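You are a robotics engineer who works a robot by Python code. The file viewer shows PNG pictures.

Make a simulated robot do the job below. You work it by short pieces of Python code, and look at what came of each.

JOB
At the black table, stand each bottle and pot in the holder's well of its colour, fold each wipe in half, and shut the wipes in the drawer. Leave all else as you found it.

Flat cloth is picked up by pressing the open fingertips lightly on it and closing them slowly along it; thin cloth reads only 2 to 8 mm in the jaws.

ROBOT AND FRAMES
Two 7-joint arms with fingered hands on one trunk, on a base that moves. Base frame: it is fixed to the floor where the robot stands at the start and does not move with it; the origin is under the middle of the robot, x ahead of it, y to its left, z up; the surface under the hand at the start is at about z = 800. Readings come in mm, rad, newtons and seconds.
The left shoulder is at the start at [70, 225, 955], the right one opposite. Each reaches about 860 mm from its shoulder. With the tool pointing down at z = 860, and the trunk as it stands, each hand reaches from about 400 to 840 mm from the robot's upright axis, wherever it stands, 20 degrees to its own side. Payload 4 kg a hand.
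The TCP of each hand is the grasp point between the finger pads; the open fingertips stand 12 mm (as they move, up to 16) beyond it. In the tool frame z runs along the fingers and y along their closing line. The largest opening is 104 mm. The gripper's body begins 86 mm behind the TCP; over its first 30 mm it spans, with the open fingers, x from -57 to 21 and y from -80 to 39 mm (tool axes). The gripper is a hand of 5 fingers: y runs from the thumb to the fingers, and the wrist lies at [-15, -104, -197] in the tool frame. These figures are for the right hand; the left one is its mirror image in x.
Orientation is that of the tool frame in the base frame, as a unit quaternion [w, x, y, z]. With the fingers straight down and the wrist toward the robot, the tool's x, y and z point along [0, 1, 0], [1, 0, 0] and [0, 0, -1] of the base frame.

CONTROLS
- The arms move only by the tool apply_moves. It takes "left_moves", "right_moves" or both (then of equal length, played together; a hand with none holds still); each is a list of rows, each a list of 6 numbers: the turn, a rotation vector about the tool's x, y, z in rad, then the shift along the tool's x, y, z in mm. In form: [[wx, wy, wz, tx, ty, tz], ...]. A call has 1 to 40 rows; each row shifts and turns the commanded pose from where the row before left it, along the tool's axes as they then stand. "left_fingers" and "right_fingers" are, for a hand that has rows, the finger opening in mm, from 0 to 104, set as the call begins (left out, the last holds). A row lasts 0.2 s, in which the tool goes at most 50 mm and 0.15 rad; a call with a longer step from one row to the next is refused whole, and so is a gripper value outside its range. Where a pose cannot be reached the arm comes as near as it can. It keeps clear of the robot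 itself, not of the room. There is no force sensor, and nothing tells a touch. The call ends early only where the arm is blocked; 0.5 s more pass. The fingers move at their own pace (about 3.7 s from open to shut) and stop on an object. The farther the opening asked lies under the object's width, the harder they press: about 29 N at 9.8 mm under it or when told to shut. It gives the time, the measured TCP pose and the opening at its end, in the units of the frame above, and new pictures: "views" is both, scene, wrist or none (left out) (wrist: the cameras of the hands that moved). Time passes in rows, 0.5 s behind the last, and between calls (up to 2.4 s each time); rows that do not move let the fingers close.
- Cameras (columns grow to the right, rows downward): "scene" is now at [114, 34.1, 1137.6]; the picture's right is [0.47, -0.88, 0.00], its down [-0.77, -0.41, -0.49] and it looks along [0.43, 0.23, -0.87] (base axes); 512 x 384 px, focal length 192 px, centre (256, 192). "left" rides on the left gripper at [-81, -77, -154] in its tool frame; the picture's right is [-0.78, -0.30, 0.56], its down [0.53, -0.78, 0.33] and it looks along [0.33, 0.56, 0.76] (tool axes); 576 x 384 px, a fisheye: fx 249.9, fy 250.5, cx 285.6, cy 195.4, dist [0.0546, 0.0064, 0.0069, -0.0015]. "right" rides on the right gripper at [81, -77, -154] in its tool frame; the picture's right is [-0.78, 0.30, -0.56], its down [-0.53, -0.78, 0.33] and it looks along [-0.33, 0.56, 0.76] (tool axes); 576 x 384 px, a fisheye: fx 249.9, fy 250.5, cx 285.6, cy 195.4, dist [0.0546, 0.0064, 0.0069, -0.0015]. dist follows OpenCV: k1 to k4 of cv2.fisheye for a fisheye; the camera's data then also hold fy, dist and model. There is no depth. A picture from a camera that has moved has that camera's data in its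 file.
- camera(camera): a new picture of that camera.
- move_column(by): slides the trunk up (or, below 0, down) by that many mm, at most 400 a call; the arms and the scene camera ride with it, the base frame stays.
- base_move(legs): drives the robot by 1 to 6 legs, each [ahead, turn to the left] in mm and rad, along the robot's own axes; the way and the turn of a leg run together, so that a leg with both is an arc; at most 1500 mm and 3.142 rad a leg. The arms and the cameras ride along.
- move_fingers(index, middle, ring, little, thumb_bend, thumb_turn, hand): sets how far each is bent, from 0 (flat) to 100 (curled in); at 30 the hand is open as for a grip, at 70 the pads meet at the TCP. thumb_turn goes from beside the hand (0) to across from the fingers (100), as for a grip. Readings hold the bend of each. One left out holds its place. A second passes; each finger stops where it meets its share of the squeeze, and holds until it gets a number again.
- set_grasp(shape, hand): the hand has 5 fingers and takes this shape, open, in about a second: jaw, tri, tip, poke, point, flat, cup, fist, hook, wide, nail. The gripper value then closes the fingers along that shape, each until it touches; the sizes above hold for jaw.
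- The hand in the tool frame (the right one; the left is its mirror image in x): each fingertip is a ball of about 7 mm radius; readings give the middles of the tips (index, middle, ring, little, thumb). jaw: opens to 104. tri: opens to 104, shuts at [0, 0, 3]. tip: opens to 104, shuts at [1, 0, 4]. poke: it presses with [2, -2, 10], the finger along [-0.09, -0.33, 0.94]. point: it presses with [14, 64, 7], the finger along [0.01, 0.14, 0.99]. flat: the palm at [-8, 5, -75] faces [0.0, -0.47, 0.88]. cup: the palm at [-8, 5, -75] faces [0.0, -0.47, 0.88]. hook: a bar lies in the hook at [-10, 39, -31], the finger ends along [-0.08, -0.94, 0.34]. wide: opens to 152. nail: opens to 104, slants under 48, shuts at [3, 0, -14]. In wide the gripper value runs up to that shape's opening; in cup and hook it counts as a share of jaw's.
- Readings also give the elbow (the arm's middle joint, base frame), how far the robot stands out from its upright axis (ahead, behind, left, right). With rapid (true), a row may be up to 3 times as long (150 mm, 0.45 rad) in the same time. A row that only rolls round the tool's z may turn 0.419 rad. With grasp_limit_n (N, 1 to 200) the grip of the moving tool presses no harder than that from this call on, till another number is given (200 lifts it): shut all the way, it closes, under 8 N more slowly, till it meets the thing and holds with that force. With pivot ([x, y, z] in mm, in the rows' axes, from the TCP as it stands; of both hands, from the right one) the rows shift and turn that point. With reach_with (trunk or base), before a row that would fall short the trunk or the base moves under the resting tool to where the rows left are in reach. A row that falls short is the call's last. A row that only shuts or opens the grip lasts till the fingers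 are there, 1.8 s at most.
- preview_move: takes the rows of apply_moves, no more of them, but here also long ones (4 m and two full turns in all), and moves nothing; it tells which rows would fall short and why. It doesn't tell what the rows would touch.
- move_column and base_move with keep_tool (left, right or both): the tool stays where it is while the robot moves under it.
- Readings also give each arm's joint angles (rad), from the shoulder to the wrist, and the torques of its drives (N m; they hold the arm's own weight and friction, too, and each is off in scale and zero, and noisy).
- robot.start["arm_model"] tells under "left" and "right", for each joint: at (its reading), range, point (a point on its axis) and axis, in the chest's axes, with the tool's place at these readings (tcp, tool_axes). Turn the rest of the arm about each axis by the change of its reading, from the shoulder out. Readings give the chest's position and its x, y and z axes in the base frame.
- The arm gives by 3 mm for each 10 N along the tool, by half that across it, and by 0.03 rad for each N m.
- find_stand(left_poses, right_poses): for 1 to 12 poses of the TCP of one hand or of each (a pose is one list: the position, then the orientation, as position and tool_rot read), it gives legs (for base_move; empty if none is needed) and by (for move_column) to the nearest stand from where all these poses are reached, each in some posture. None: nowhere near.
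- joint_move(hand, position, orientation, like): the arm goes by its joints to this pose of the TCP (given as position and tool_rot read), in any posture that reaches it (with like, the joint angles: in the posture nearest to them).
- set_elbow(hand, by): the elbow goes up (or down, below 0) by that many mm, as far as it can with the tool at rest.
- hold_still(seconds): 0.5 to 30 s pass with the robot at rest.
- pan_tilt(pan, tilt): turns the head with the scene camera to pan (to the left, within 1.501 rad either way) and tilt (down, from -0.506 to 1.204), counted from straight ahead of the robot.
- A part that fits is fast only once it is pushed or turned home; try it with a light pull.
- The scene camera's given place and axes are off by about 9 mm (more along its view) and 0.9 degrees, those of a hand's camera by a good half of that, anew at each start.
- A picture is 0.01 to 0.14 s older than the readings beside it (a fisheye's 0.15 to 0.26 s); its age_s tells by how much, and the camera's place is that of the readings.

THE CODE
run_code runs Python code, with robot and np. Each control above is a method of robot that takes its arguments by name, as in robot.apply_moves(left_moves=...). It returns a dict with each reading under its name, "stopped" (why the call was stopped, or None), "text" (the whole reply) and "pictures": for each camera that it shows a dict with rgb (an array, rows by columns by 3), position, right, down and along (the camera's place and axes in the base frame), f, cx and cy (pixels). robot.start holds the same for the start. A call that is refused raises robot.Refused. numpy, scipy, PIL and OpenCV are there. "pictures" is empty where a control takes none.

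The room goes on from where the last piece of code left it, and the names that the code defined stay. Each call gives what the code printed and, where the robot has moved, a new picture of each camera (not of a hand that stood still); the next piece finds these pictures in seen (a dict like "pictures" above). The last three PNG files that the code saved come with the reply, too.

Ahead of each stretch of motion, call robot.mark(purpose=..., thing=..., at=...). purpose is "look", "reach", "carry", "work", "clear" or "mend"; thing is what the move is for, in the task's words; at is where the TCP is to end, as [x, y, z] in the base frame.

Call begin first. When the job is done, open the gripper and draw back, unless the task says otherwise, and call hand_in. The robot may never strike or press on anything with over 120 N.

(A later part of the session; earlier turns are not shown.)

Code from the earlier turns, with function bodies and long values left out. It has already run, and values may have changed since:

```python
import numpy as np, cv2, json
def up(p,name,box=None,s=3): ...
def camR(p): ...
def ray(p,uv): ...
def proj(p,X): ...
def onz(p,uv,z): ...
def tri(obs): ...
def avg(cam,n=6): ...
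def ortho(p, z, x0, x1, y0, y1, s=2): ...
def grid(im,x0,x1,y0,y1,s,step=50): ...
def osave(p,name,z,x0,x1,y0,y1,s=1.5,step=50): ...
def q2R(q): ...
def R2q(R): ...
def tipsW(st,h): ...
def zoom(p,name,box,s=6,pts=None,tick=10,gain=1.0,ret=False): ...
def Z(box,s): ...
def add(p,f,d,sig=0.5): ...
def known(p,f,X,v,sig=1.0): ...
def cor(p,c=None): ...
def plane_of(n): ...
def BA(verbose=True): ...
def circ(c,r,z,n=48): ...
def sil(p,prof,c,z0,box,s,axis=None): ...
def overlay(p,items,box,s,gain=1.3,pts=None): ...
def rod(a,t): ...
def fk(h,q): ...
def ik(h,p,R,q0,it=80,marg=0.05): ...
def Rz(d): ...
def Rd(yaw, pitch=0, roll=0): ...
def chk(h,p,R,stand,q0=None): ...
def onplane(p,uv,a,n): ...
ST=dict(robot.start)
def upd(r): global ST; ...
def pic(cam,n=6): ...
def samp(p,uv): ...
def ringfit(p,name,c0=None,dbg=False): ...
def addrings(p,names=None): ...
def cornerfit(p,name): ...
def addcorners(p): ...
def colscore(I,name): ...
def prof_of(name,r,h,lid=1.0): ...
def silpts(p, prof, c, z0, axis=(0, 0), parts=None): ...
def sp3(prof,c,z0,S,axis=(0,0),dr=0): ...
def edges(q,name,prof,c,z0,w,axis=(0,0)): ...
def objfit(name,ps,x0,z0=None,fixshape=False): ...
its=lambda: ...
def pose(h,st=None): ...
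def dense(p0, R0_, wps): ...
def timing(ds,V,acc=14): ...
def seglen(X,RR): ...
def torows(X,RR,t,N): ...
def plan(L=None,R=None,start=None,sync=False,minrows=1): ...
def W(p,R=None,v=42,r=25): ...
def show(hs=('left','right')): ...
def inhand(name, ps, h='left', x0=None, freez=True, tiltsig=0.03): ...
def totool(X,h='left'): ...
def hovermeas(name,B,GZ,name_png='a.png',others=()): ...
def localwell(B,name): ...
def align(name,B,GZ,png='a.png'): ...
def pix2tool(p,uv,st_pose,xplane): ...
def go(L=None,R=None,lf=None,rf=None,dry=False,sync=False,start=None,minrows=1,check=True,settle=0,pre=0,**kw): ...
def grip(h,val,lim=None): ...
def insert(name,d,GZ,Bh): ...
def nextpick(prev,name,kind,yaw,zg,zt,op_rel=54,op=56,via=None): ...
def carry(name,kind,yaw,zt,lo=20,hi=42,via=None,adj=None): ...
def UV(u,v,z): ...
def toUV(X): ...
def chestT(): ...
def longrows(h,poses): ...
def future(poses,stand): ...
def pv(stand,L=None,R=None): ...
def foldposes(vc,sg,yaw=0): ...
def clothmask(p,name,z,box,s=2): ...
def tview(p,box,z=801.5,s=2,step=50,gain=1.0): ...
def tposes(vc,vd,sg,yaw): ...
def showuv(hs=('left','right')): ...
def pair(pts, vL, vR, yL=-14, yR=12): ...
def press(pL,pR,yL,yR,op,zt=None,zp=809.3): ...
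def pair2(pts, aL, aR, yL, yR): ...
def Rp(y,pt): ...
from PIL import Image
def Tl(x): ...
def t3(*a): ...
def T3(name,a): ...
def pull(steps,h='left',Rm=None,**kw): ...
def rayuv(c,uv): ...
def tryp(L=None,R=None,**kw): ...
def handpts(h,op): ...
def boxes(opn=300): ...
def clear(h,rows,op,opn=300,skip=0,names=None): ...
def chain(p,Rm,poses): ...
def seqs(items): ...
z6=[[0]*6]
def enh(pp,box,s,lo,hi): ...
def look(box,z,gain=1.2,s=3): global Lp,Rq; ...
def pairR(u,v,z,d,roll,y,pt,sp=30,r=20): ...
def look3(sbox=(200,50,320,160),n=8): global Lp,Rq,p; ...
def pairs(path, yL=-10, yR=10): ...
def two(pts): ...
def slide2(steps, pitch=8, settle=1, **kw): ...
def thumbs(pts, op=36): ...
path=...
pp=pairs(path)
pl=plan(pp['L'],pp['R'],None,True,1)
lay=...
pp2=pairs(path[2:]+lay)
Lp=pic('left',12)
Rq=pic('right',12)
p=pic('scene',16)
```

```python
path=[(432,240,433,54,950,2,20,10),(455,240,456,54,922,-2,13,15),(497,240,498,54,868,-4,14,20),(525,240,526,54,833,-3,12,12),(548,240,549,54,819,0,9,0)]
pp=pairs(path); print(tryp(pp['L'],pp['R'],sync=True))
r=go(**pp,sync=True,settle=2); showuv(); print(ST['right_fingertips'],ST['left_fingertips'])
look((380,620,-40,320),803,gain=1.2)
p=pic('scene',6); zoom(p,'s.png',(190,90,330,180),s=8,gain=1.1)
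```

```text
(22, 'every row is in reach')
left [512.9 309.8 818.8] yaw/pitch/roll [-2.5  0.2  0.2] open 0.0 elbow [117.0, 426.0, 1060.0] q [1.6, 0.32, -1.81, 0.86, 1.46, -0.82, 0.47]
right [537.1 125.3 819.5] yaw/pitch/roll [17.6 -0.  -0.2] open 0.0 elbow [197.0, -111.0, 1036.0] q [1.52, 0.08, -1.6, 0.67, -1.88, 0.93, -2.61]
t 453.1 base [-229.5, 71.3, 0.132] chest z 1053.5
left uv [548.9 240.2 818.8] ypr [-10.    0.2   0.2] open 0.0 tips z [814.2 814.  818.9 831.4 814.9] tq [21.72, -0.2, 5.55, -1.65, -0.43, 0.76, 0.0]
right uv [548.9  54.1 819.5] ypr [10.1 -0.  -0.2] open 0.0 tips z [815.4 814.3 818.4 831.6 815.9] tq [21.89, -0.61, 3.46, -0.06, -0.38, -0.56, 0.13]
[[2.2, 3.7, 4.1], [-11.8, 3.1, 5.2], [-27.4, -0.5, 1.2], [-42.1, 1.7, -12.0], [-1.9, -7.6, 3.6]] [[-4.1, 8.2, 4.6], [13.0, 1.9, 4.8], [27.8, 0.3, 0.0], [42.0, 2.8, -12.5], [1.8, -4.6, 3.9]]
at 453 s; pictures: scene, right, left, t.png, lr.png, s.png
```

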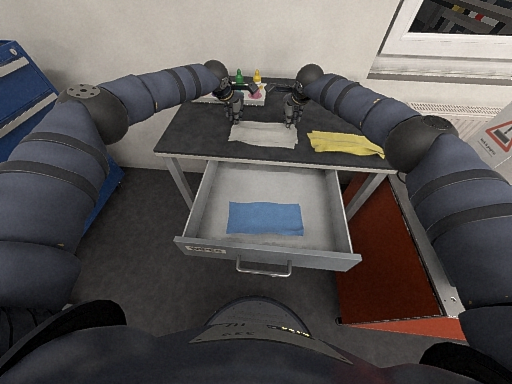

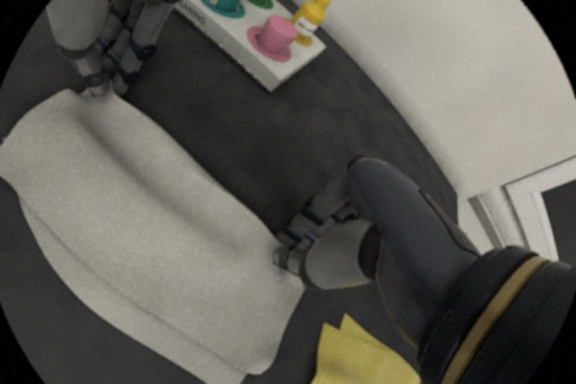

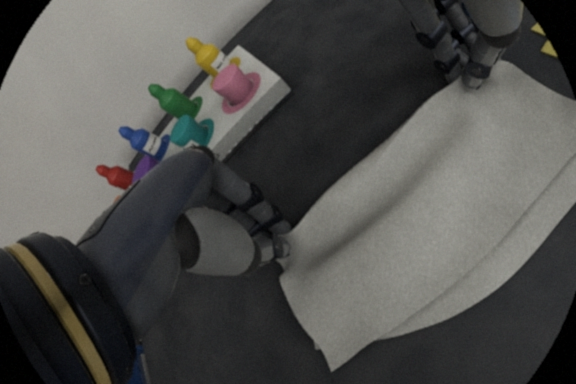

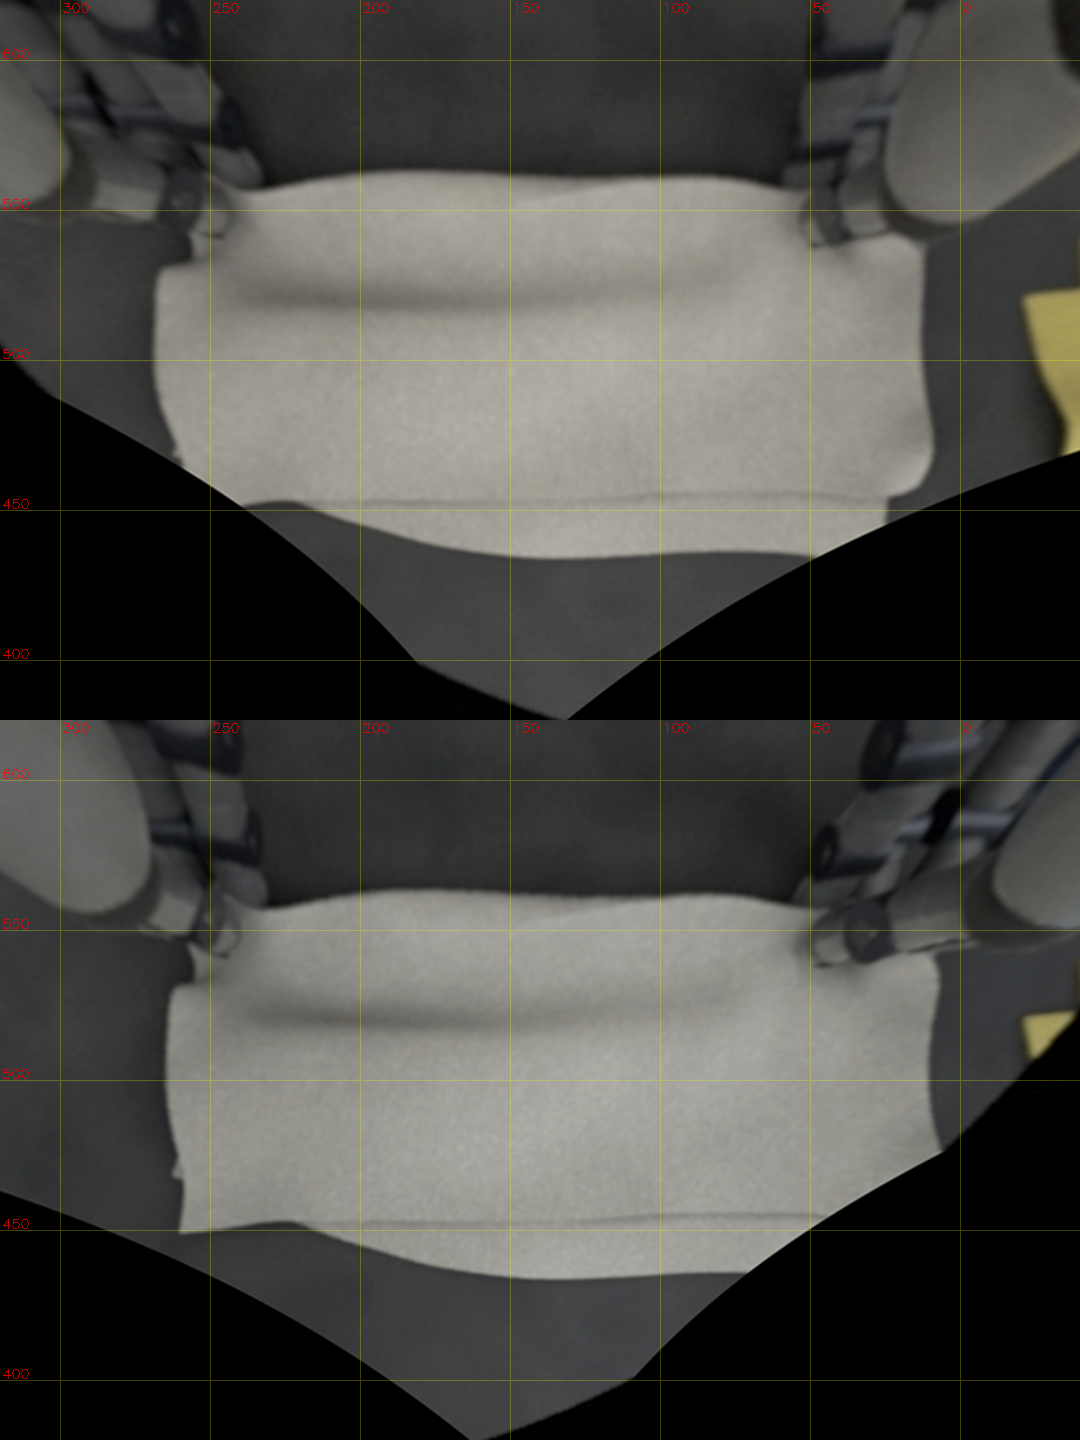

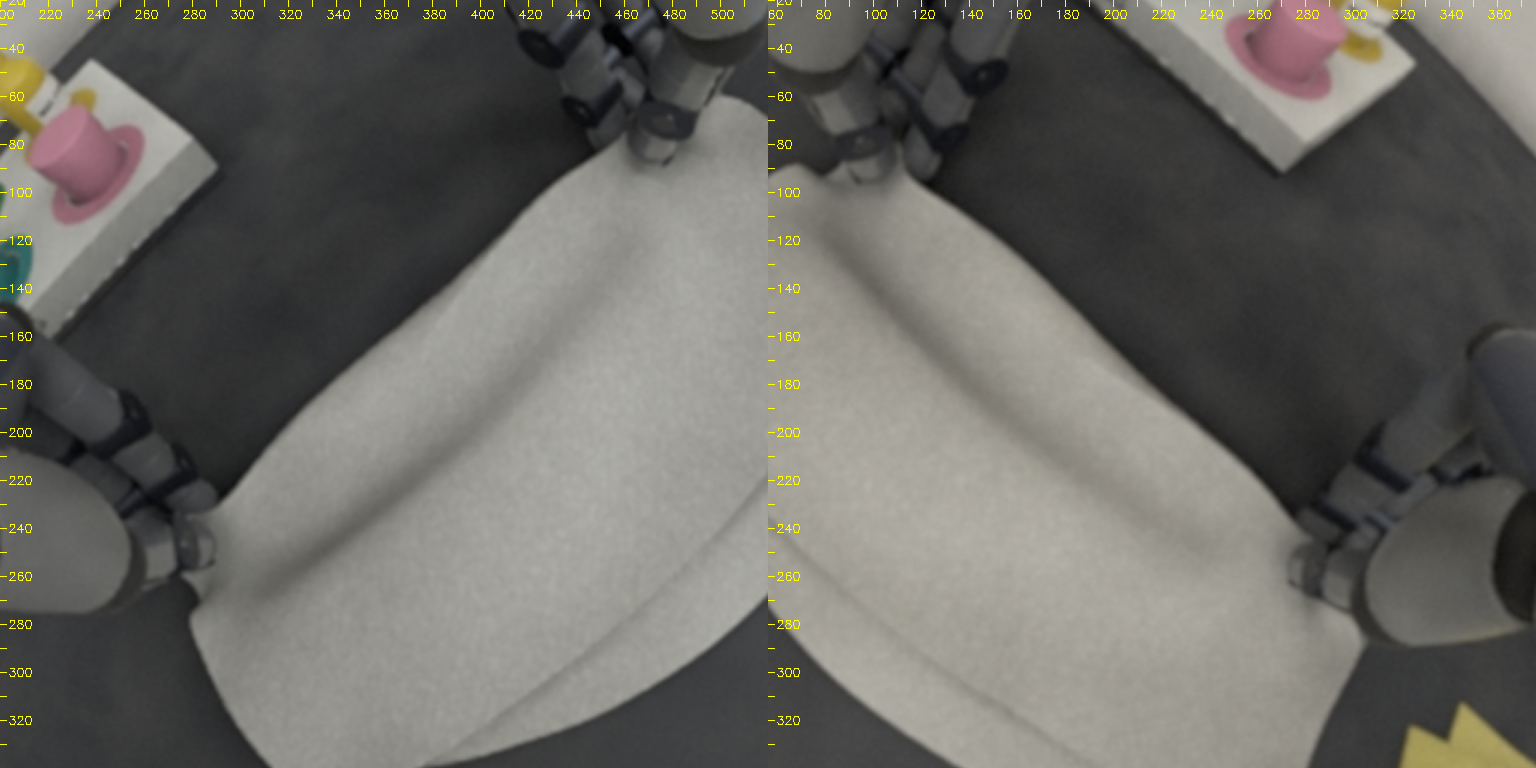

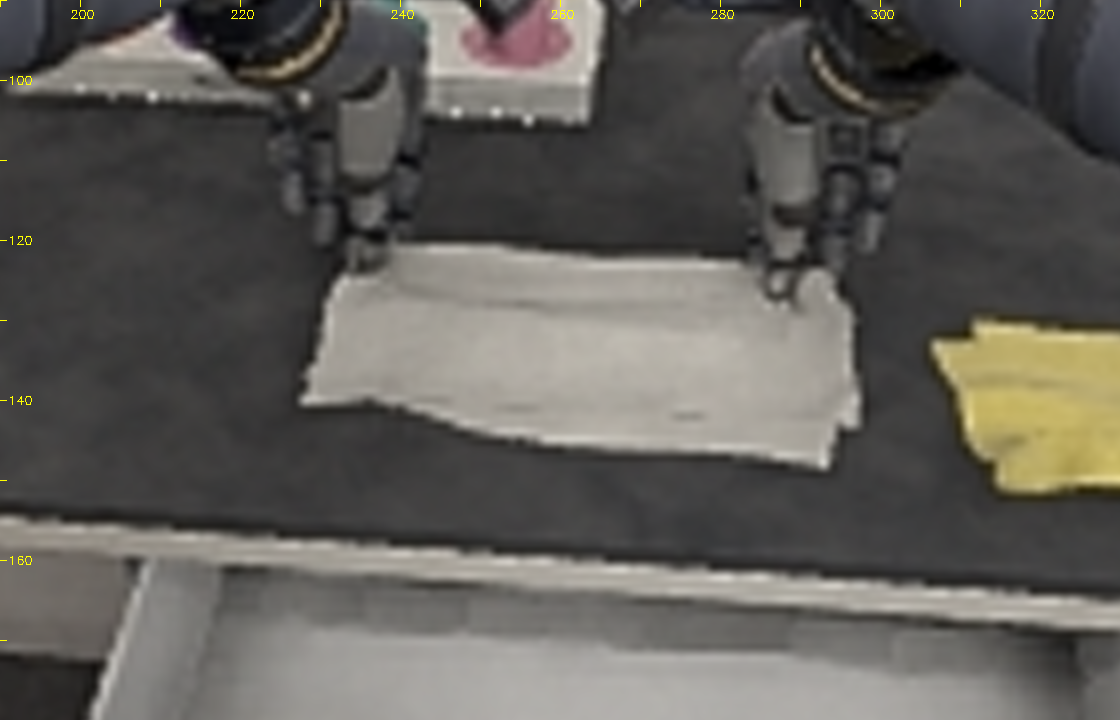

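```python
pts=[(566,237,819,566,57,819.5,3,3.2,2),(566,237,821,578,54,821,7,4,0)]
pp=two(pts); print(tryp(pp['L'],pp['R'],sync=True))
robot.mark(purpose="mend",thing="white wipe",at=UV(578,54,821).tolist())
r=go(**pp,sync=True,settle=2,lf=32,rf=32); showuv()
for h in ('left','right'): print(h,[toUV(x).round(1).tolist() for x in tipsW(ST,h)])
look((410,620,-40,320),804,gain=1.2)
p=pic('scene',6); zoom(p,'s.png',(190,90,330,180),s=8,gain=1.1)
```

```text
(12, 'every row is in reach')
left [530.5 308.6 821.5] yaw/pitch/roll [-2.2  6.7  1. ] open 32.0 elbow [116.0, 428.0, 1057.0] q [1.6, 0.33, -1.83, 0.89, 1.34, -0.71, 0.58]
right [565.4 129.  820.5] yaw/pitch/roll [17.7  7.  -1. ] open 32.0 elbow [195.0, -101.0, 1031.0] q [1.5, 0.05, -1.62, 0.6, -1.95, 0.8, -2.6]
t 456.0 base [-229.5, 71.3, 0.132] chest z 1053.5
left uv [566.2 236.7 821.5] ypr [-9.7  6.7  1. ] open 32.0 tips z [820.9 820.3 825.7 837.1 815.7] tq [21.15, 0.42, 5.96, -2.12, -0.34, 0.73, 0.0]
right uv [577.4  54.1 820.5] ypr [10.2  7.  -1. ] open 32.0 tips z [818.9 820.  823.4 836.3 814.1] tq [22.42, 0.31, 3.24, 0.52, -0.21, -0.72, 0.11]
left [[587.9, 227.6, 820.9], [592.1, 243.2, 820.3], [592.8, 261.4, 825.7], [596.7, 276.0, 837.1], [543.0, 240.4, 815.7]]
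right [[598.4, 63.7, 818.9], [602.3, 47.1, 820.0], [606.0, 32.0, 823.4], [609.0, 16.3, 836.3], [553.5, 48.9, 814.1]]
at 456 s; pictures: scene, right, left, t.png, lr.png, s.png
```

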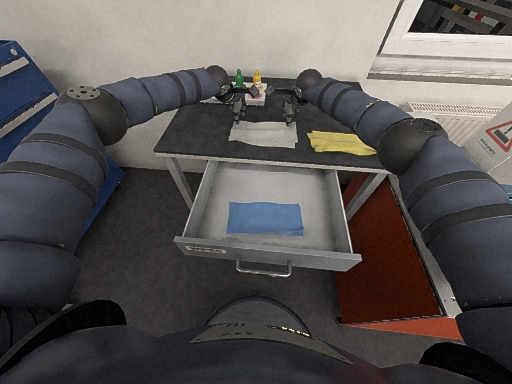

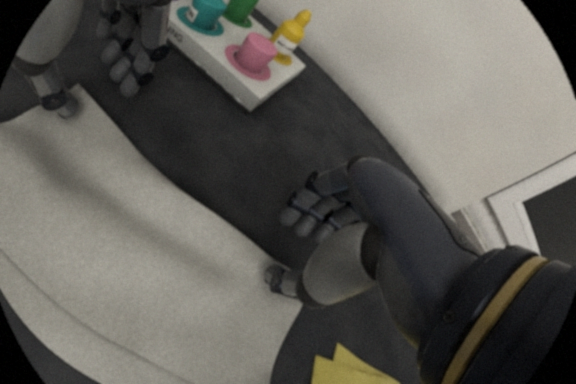

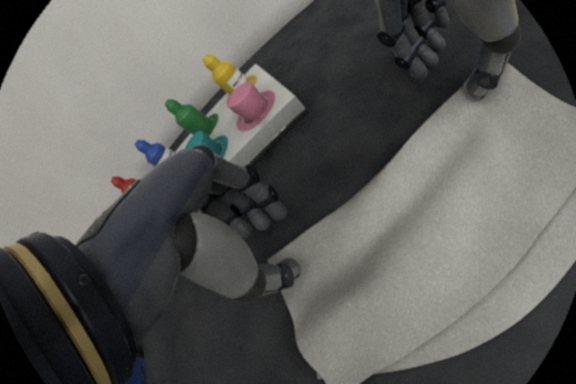

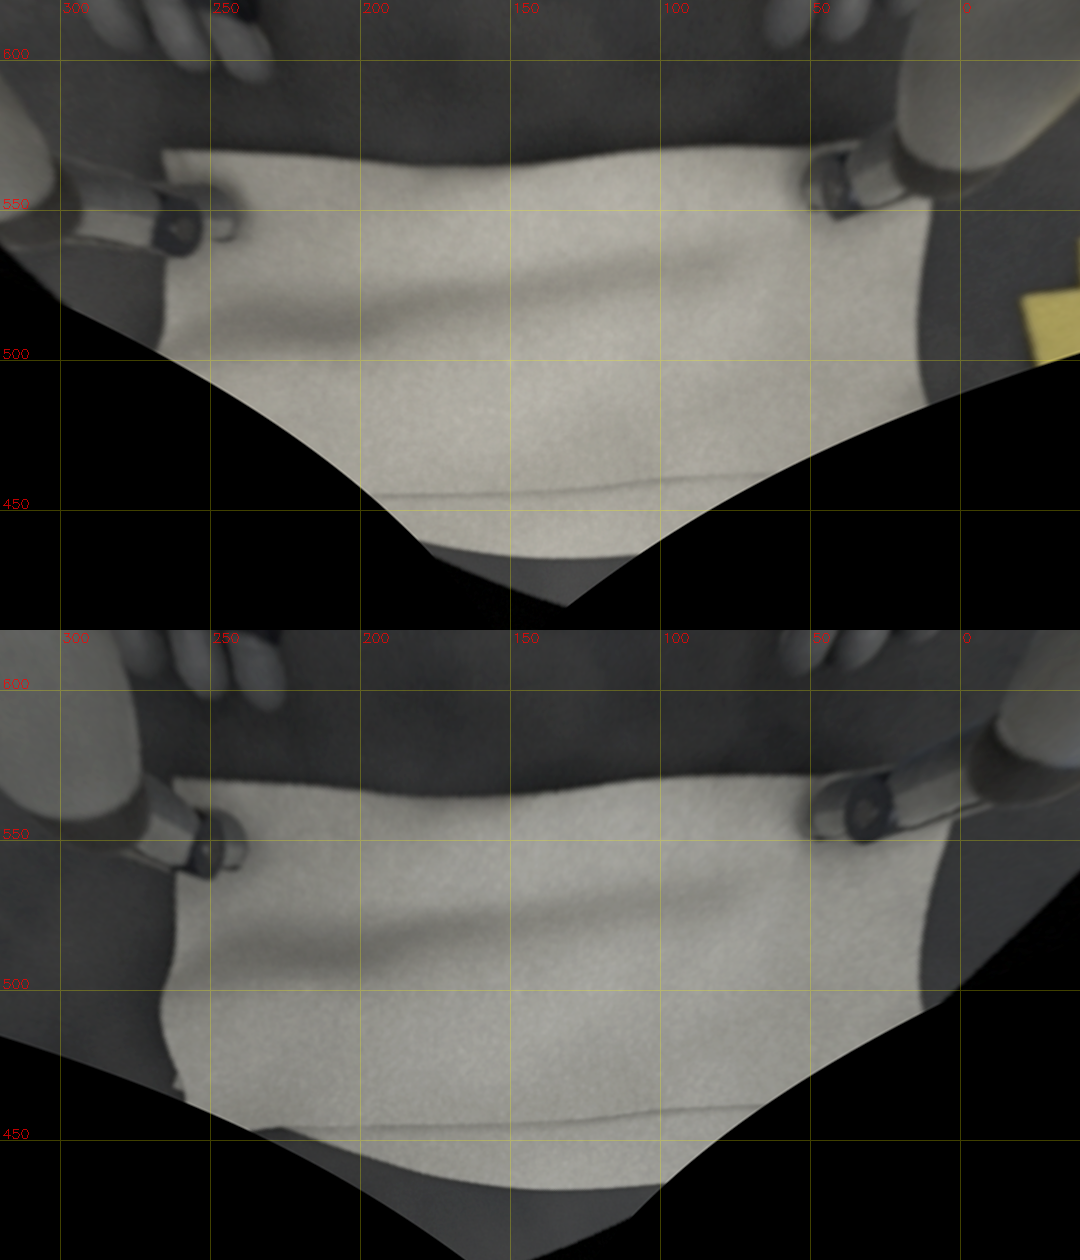

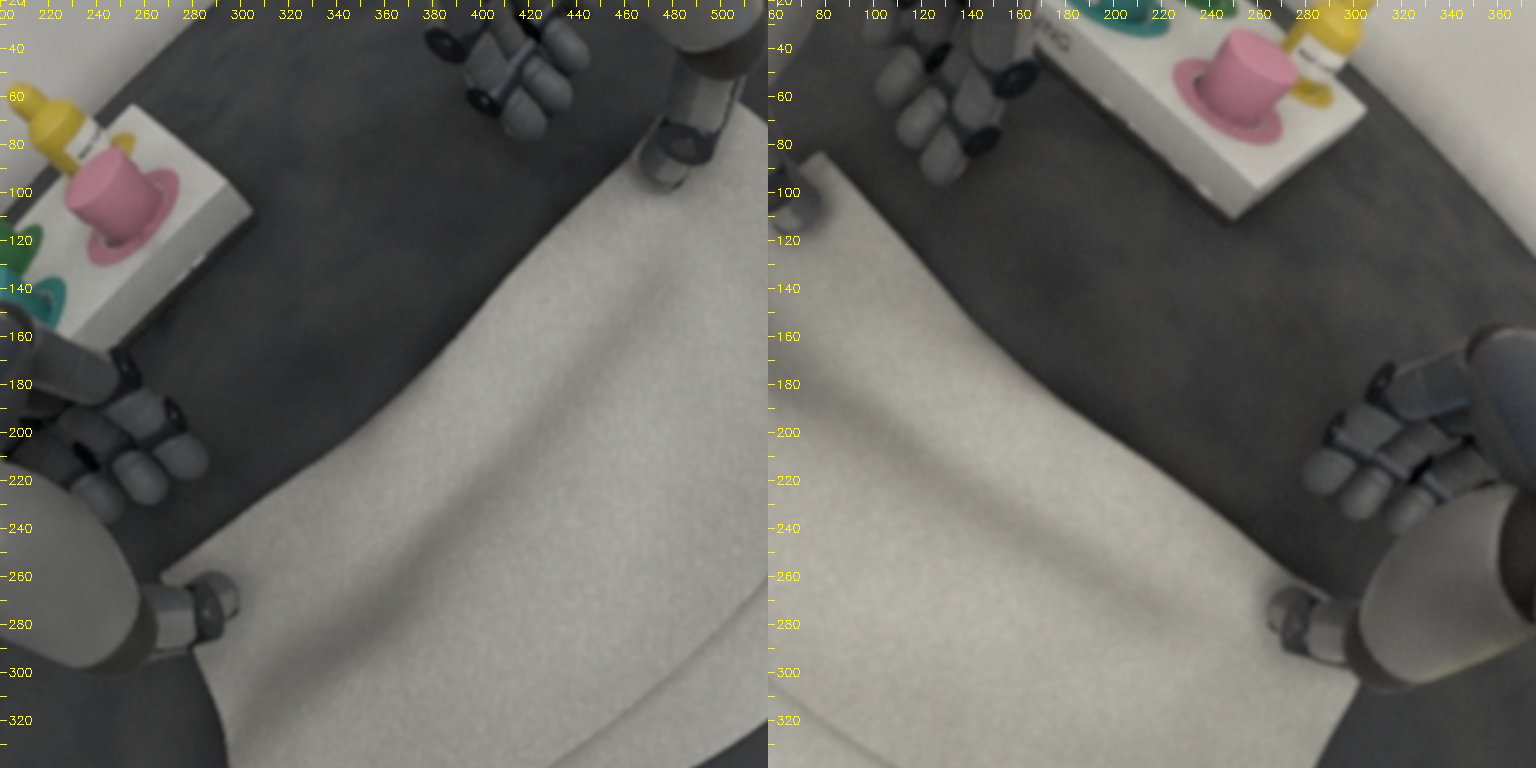

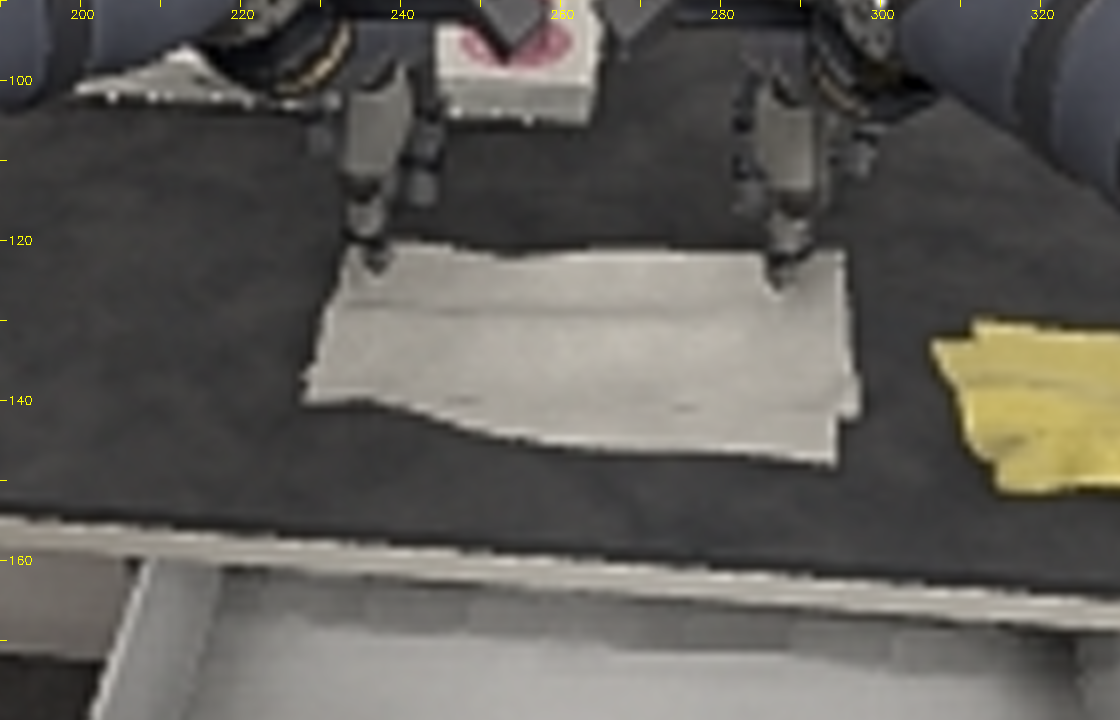

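```python
pts=[(545,240,807.3,556,48,807.0,7,3,0),(546,240,807.3,530,55,807.0,6,4,0),(546,240,807.8,530,55,807.6,0.5,4,0)]
pp=thumbs(pts,op=30.5); print(tryp(pp['L'],pp['R'],sync=True))
robot.mark(purpose="work",thing="white wipe",at=UV(553,59,811).tolist())
r=go(**pp,sync=True,settle=2); showuv()
for h in ('left','right'): print(h,[toUV(x).round(1).tolist() for x in tipsW(ST,h)])
look((410,620,-40,320),804,gain=1.2)
p=pic('scene',6); zoom(p,'s.png',(190,90,330,180),s=8,gain=1.1)
```

```text
(18, 'every row is in reach')
left [531.8 307.9 814.2] yaw/pitch/roll [-2.6  0.9 -0.1] open 29.2 elbow [126.0, 400.0, 1046.0] q [1.56, 0.24, -1.75, 0.68, 1.5, -0.81, 0.35]
right [540.2 131.  813.4] yaw/pitch/roll [17.5  0.2  0.1] open 32.6 elbow [195.0, -98.0, 1032.0] q [1.51, 0.04, -1.6, 0.61, -1.87, 0.91, -2.64]
t 460.2 base [-229.5, 71.3, 0.132] chest z 1053.5
left uv [567.4 235.9 814.2] ypr [-10.1   0.9  -0.1] open 29.2 tips z [811.4 810.4 815.6 826.5 810.8] tq [18.98, -1.0, 4.37, -0.77, -0.17, 0.74, 0.01]
right uv [552.7  59.4 813.4] ypr [10.   0.2  0.1] open 32.6 tips z [809.3 809.9 812.9 825.4 811. ] tq [19.93, -0.69, 2.69, 0.72, -0.02, -0.37, 0.16]
left [[588.9, 226.5, 811.4], [593.1, 242.1, 810.4], [594.5, 260.3, 815.6], [599.7, 274.9, 826.5], [544.6, 241.1, 810.8]]
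right [[573.3, 68.9, 809.3], [577.3, 52.3, 809.9], [581.4, 37.2, 812.9], [585.8, 21.5, 825.4], [528.4, 55.3, 811.0]]
at 460 s; pictures: scene, right, left, t.png, lr.png, s.png
```

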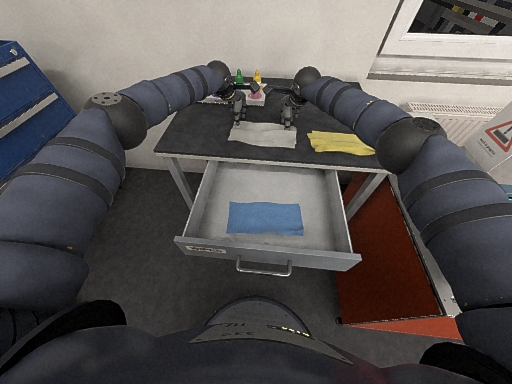

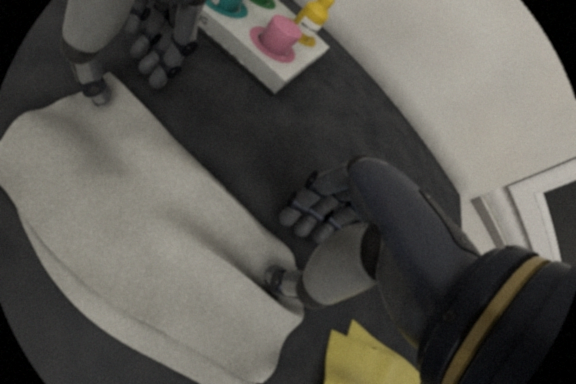

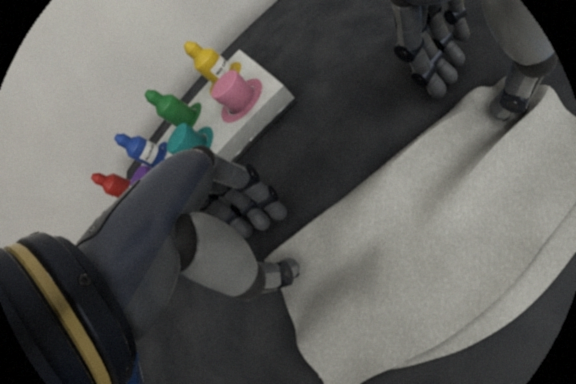

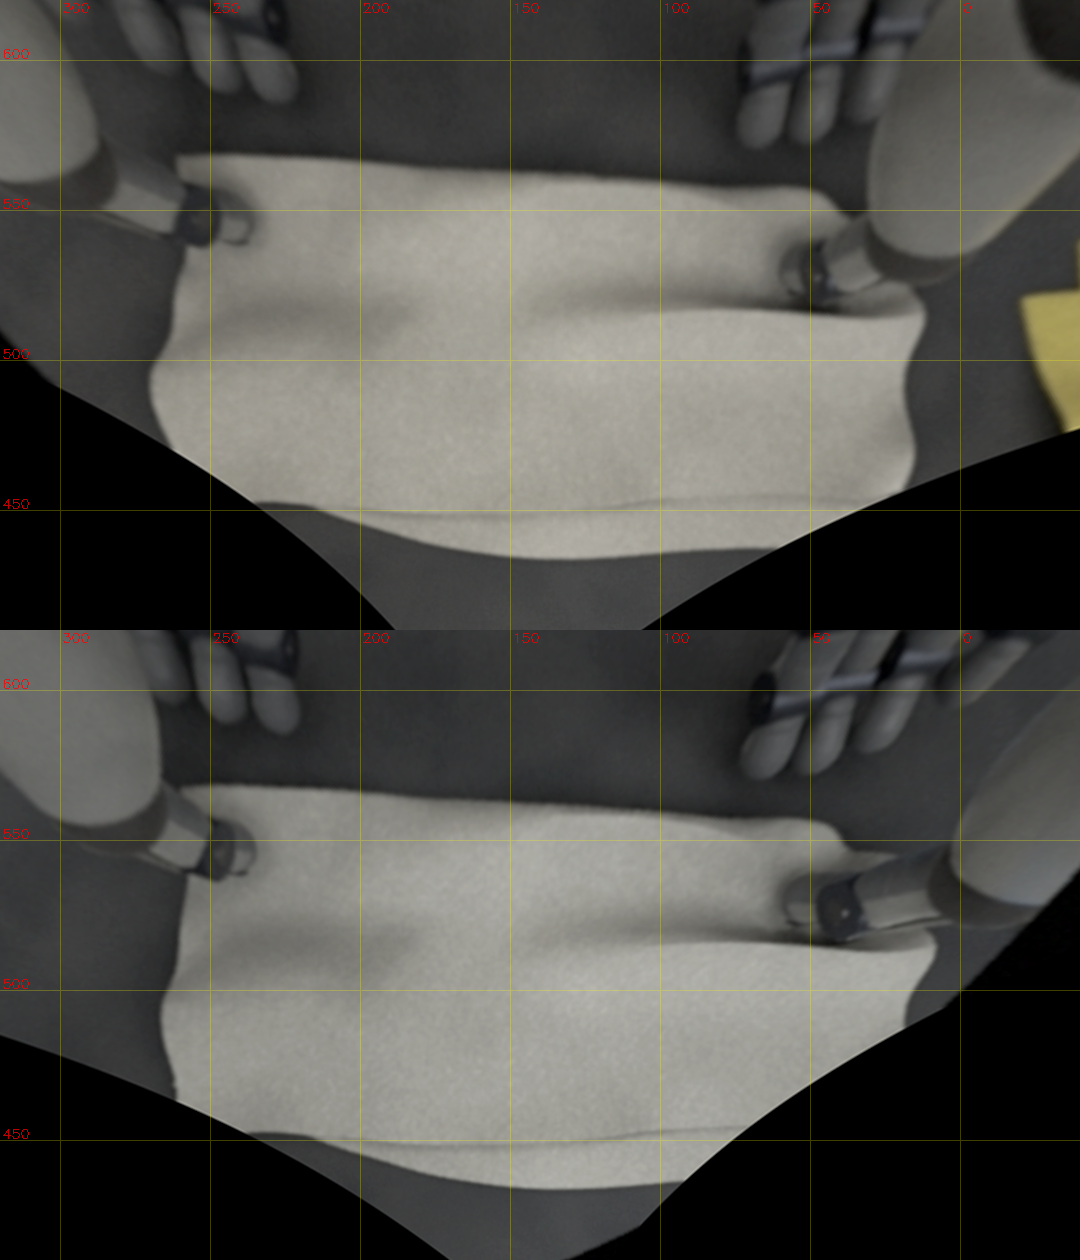

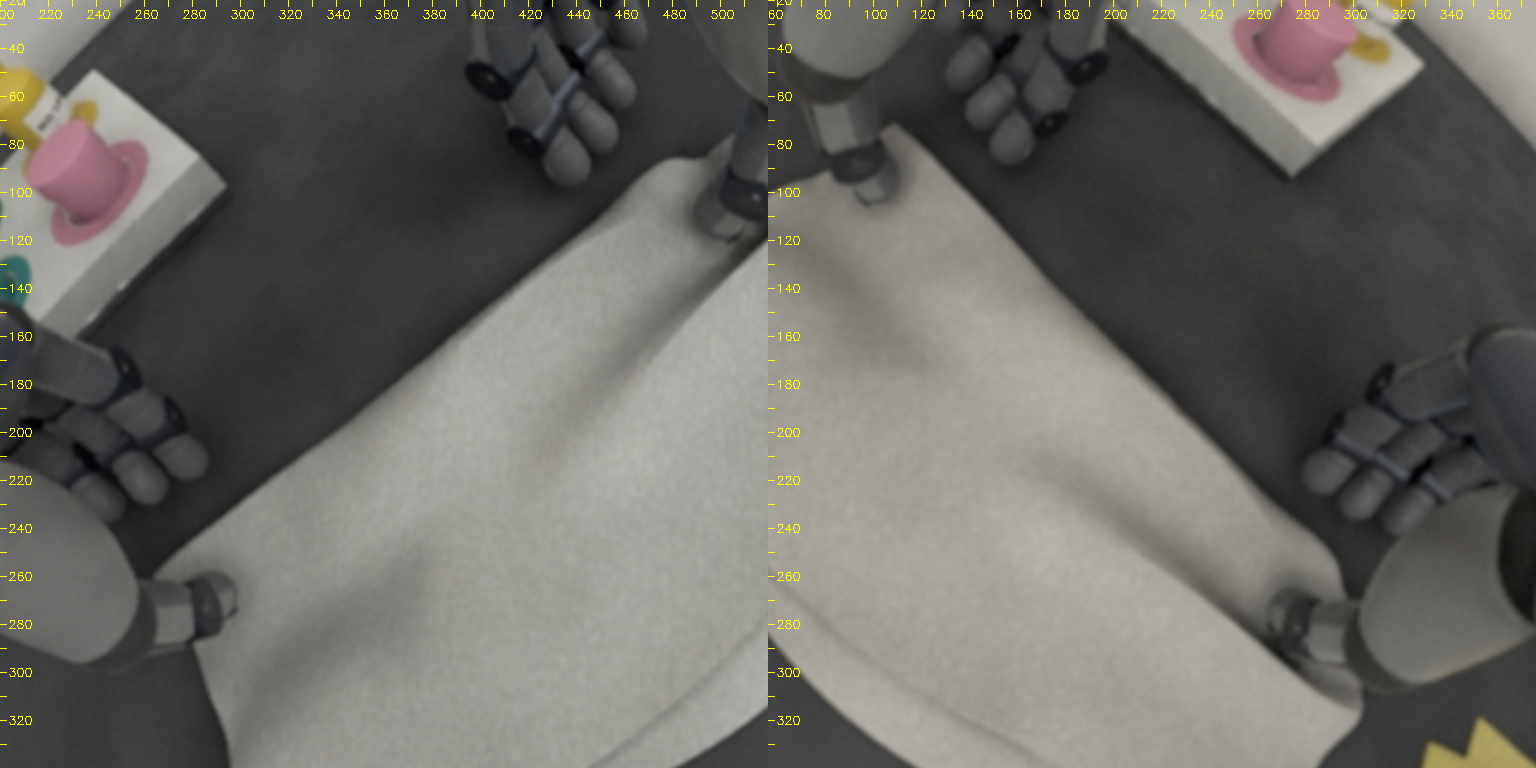

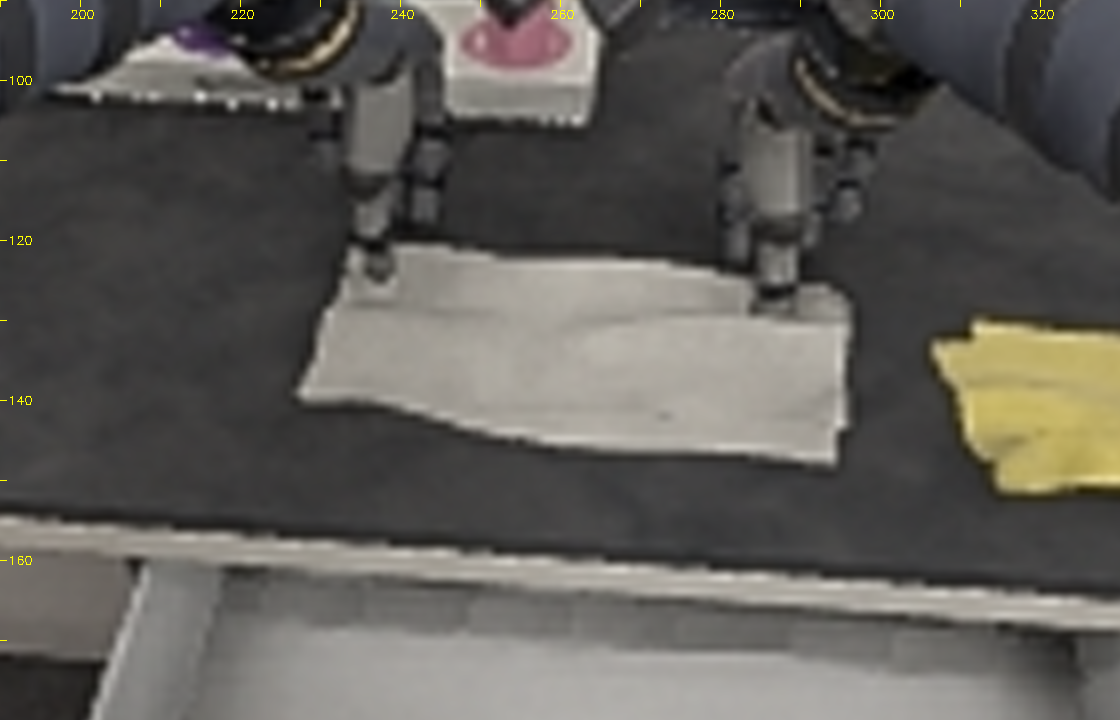

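```python
rl=[[0,0,0,0,-2.5,0]]*5+z6*4; rr=[[0,0,0,0,-2.4,0]]*6+z6*3
r=upd(robot.apply_moves(left_moves=rl,right_moves=rr,left_fingers=0,right_fingers=0,grasp_limit_n=22)); showuv()
print(ST['right_fingertips'],ST['left_fingertips'])
look((410,620,-40,320),804,gain=1.2)
```

```text
left uv [555.4 237.5 814.2] ypr [-10.1   0.8   0.2] open 0.0 tips z [809.3 813.5 814.3 826.5 811.4] tq [18.0, 1.07, 4.05, -1.66, -0.54, 0.46, -0.11]
right uv [538.5  56.7 814.2] ypr [10.   0.5  0.1] open 0.0 tips z [809.7 808.9 814.3 826.6 811.3] tq [18.43, -0.6, 3.23, 0.78, 0.12, 0.07, 0.07]
[[8.5, 5.8, 4.6], [-6.9, 1.9, 5.3], [-28.3, -0.1, -0.1], [-43.2, 2.3, -12.4], [2.3, -6.2, 2.8]] [[-6.6, 5.1, 5.0], [10.4, -3.0, 0.7], [28.1, 0.5, 0.0], [42.9, 2.5, -12.1], [1.0, -8.4, 2.7]]
at 462 s; pictures: scene, right, left, t.png, lr.png
```

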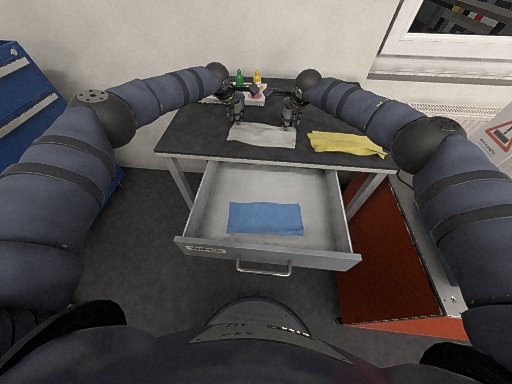

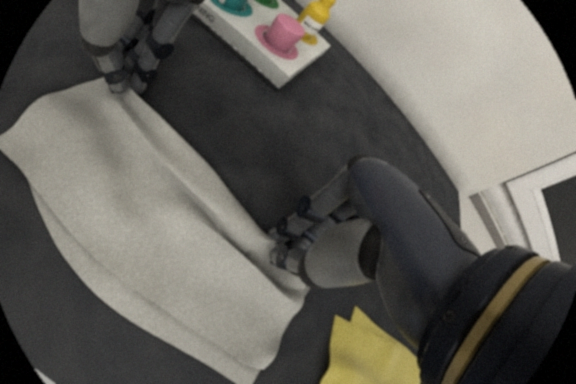

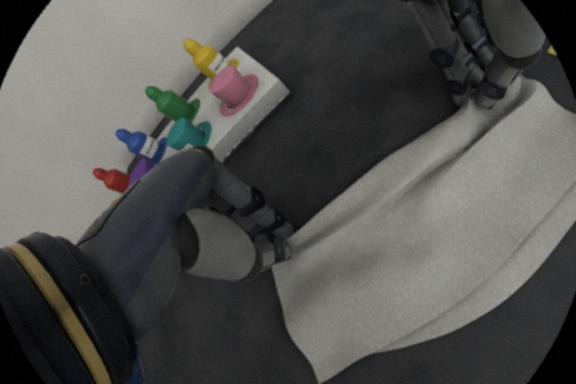

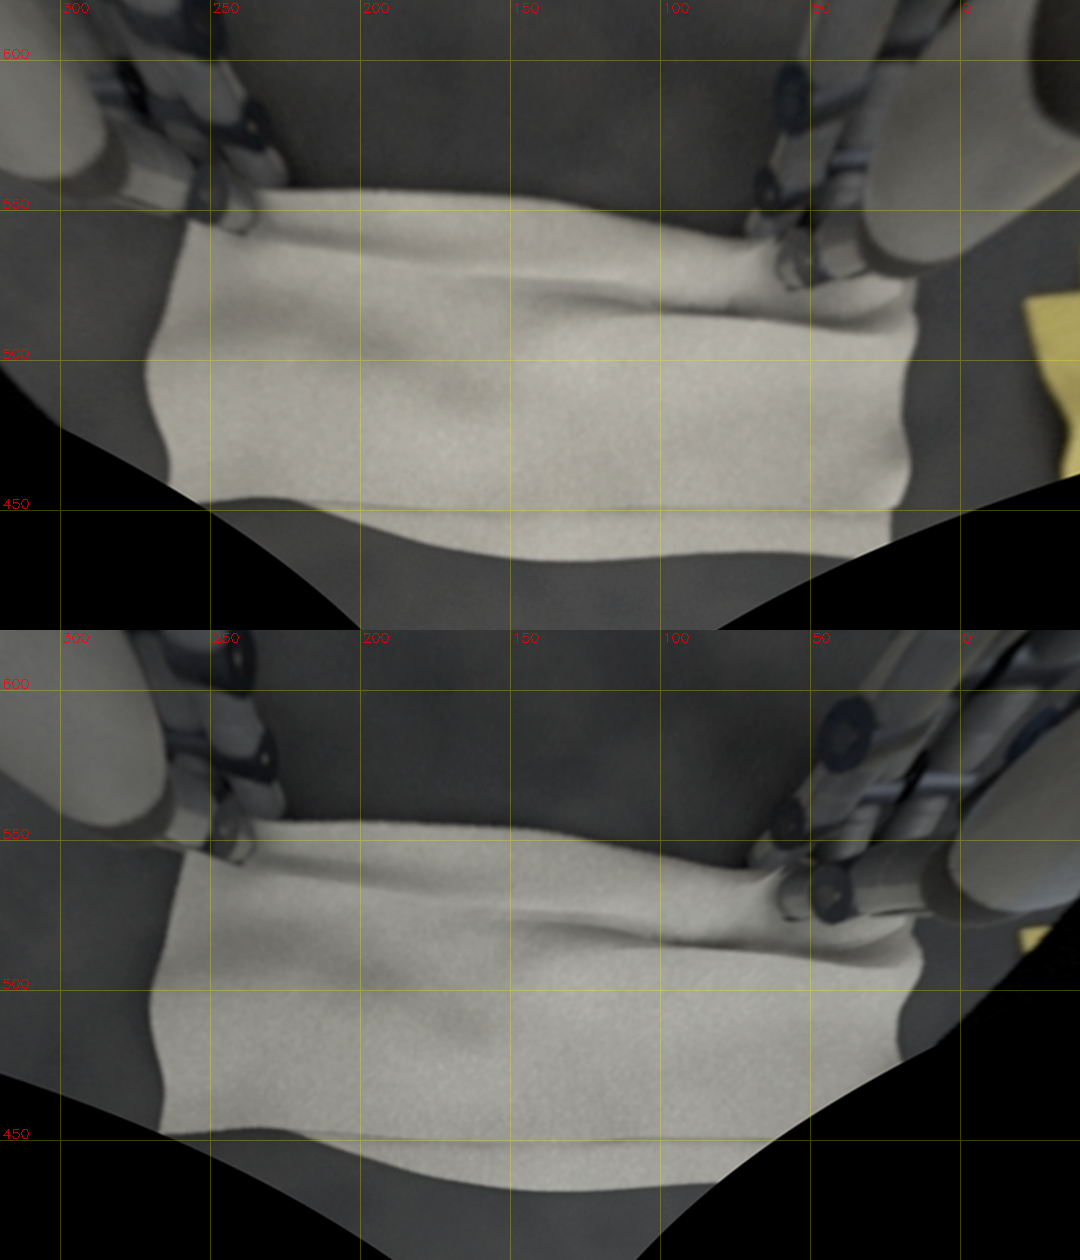

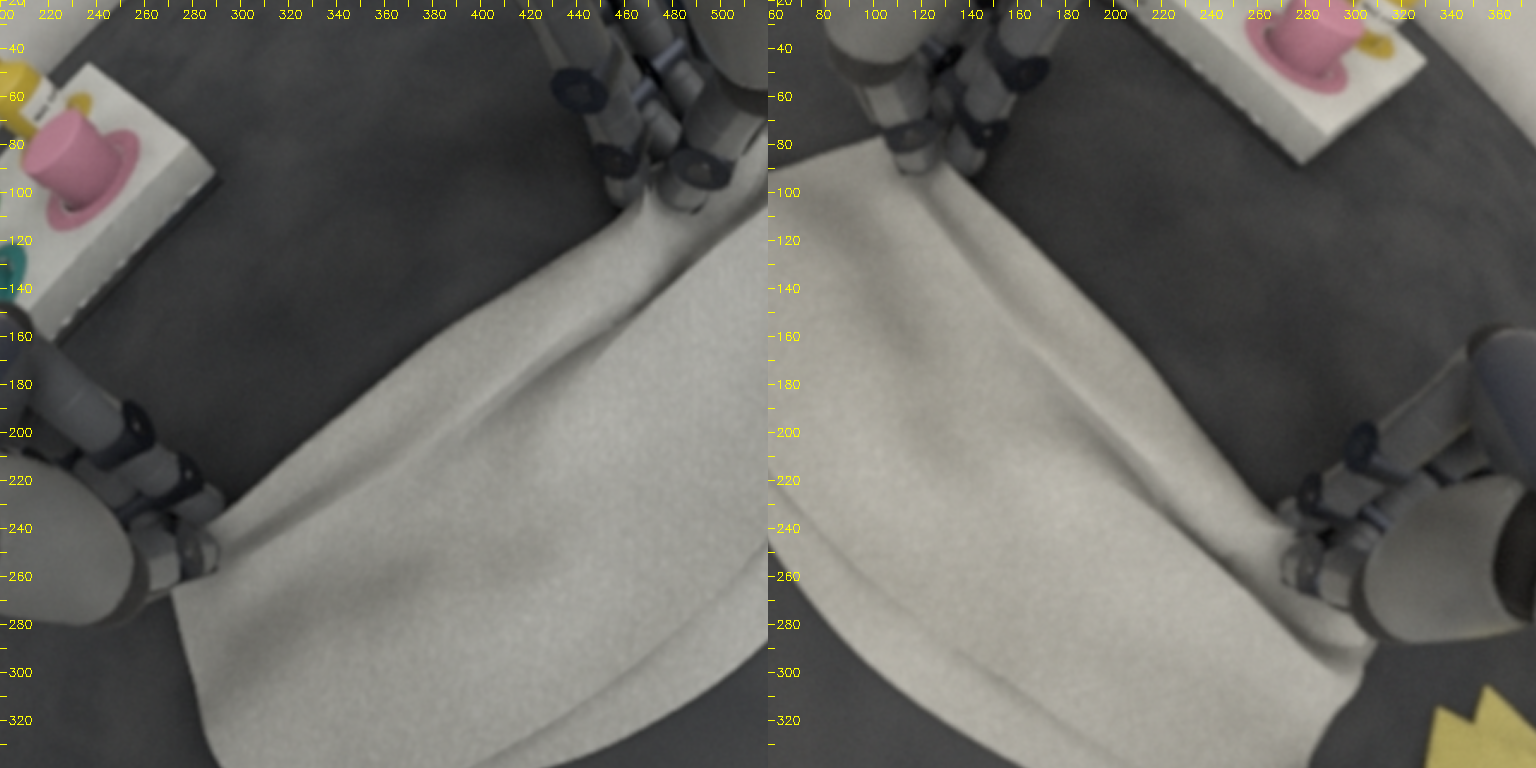

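```python
robot.mark(purpose="carry",thing="white wipe",at=UV(296,221,702).tolist())
path=[(548,238,534,56,842,0,9,8),(500,236,494,53,915,-2,18,30),(450,232,450,49,947,-3,18,0)]
pp=pairs(path,yL=-12,yR=12); print(tryp(pp['L'],pp['R'],sync=True))
r=go(**pp,sync=True,settle=2); showuv(); print(ST['right_fingertips'],ST['left_fingertips'])
look3((200,80,330,180),n=8)
```

```text
(13, 'every row is in reach')
left [417.2 290.  942.9] yaw/pitch/roll [-4.4 -3.  -0.8] open 0.0 elbow [68.0, 490.0, 1138.0] q [1.88, 0.55, -1.78, 1.37, 1.49, -1.09, 0.68]
right [441.  109.1 943.8] yaw/pitch/roll [19.4 -3.1  0.4] open 0.0 elbow [190.0, -197.0, 1111.0] q [1.75, 0.34, -1.57, 1.27, -1.82, 1.23, -2.37]
t 465.6 base [-229.5, 71.3, 0.132] chest z 1053.9
left uv [451.5 233.1 942.9] ypr [-11.9  -3.   -0.8] open 0.0 tips z [936.8 940.1 942.5 954.2 940.1] tq [18.41, -0.84, 7.3, -2.61, -0.55, 0.27, -0.06]
right uv [451.5  50.6 943.8] ypr [11.9 -3.1  0.4] open 0.0 tips z [939.  938.1 943.7 955.8 941.3] tq [19.25, 0.39, 5.5, -1.15, -0.53, -0.18, 0.05]
[[8.5, 5.8, 4.6], [-6.3, 3.8, 5.5], [-28.3, -0.1, -0.1], [-43.2, 2.3, -12.4], [2.3, -6.2, 2.8]] [[-6.4, 5.6, 5.9], [9.8, -1.3, 2.7], [28.1, 0.5, 0.0], [42.9, 2.5, -12.1], [1.2, -6.4, 3.1]]
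at 468 s; pictures: scene, right, left, lr.png, s.png
```

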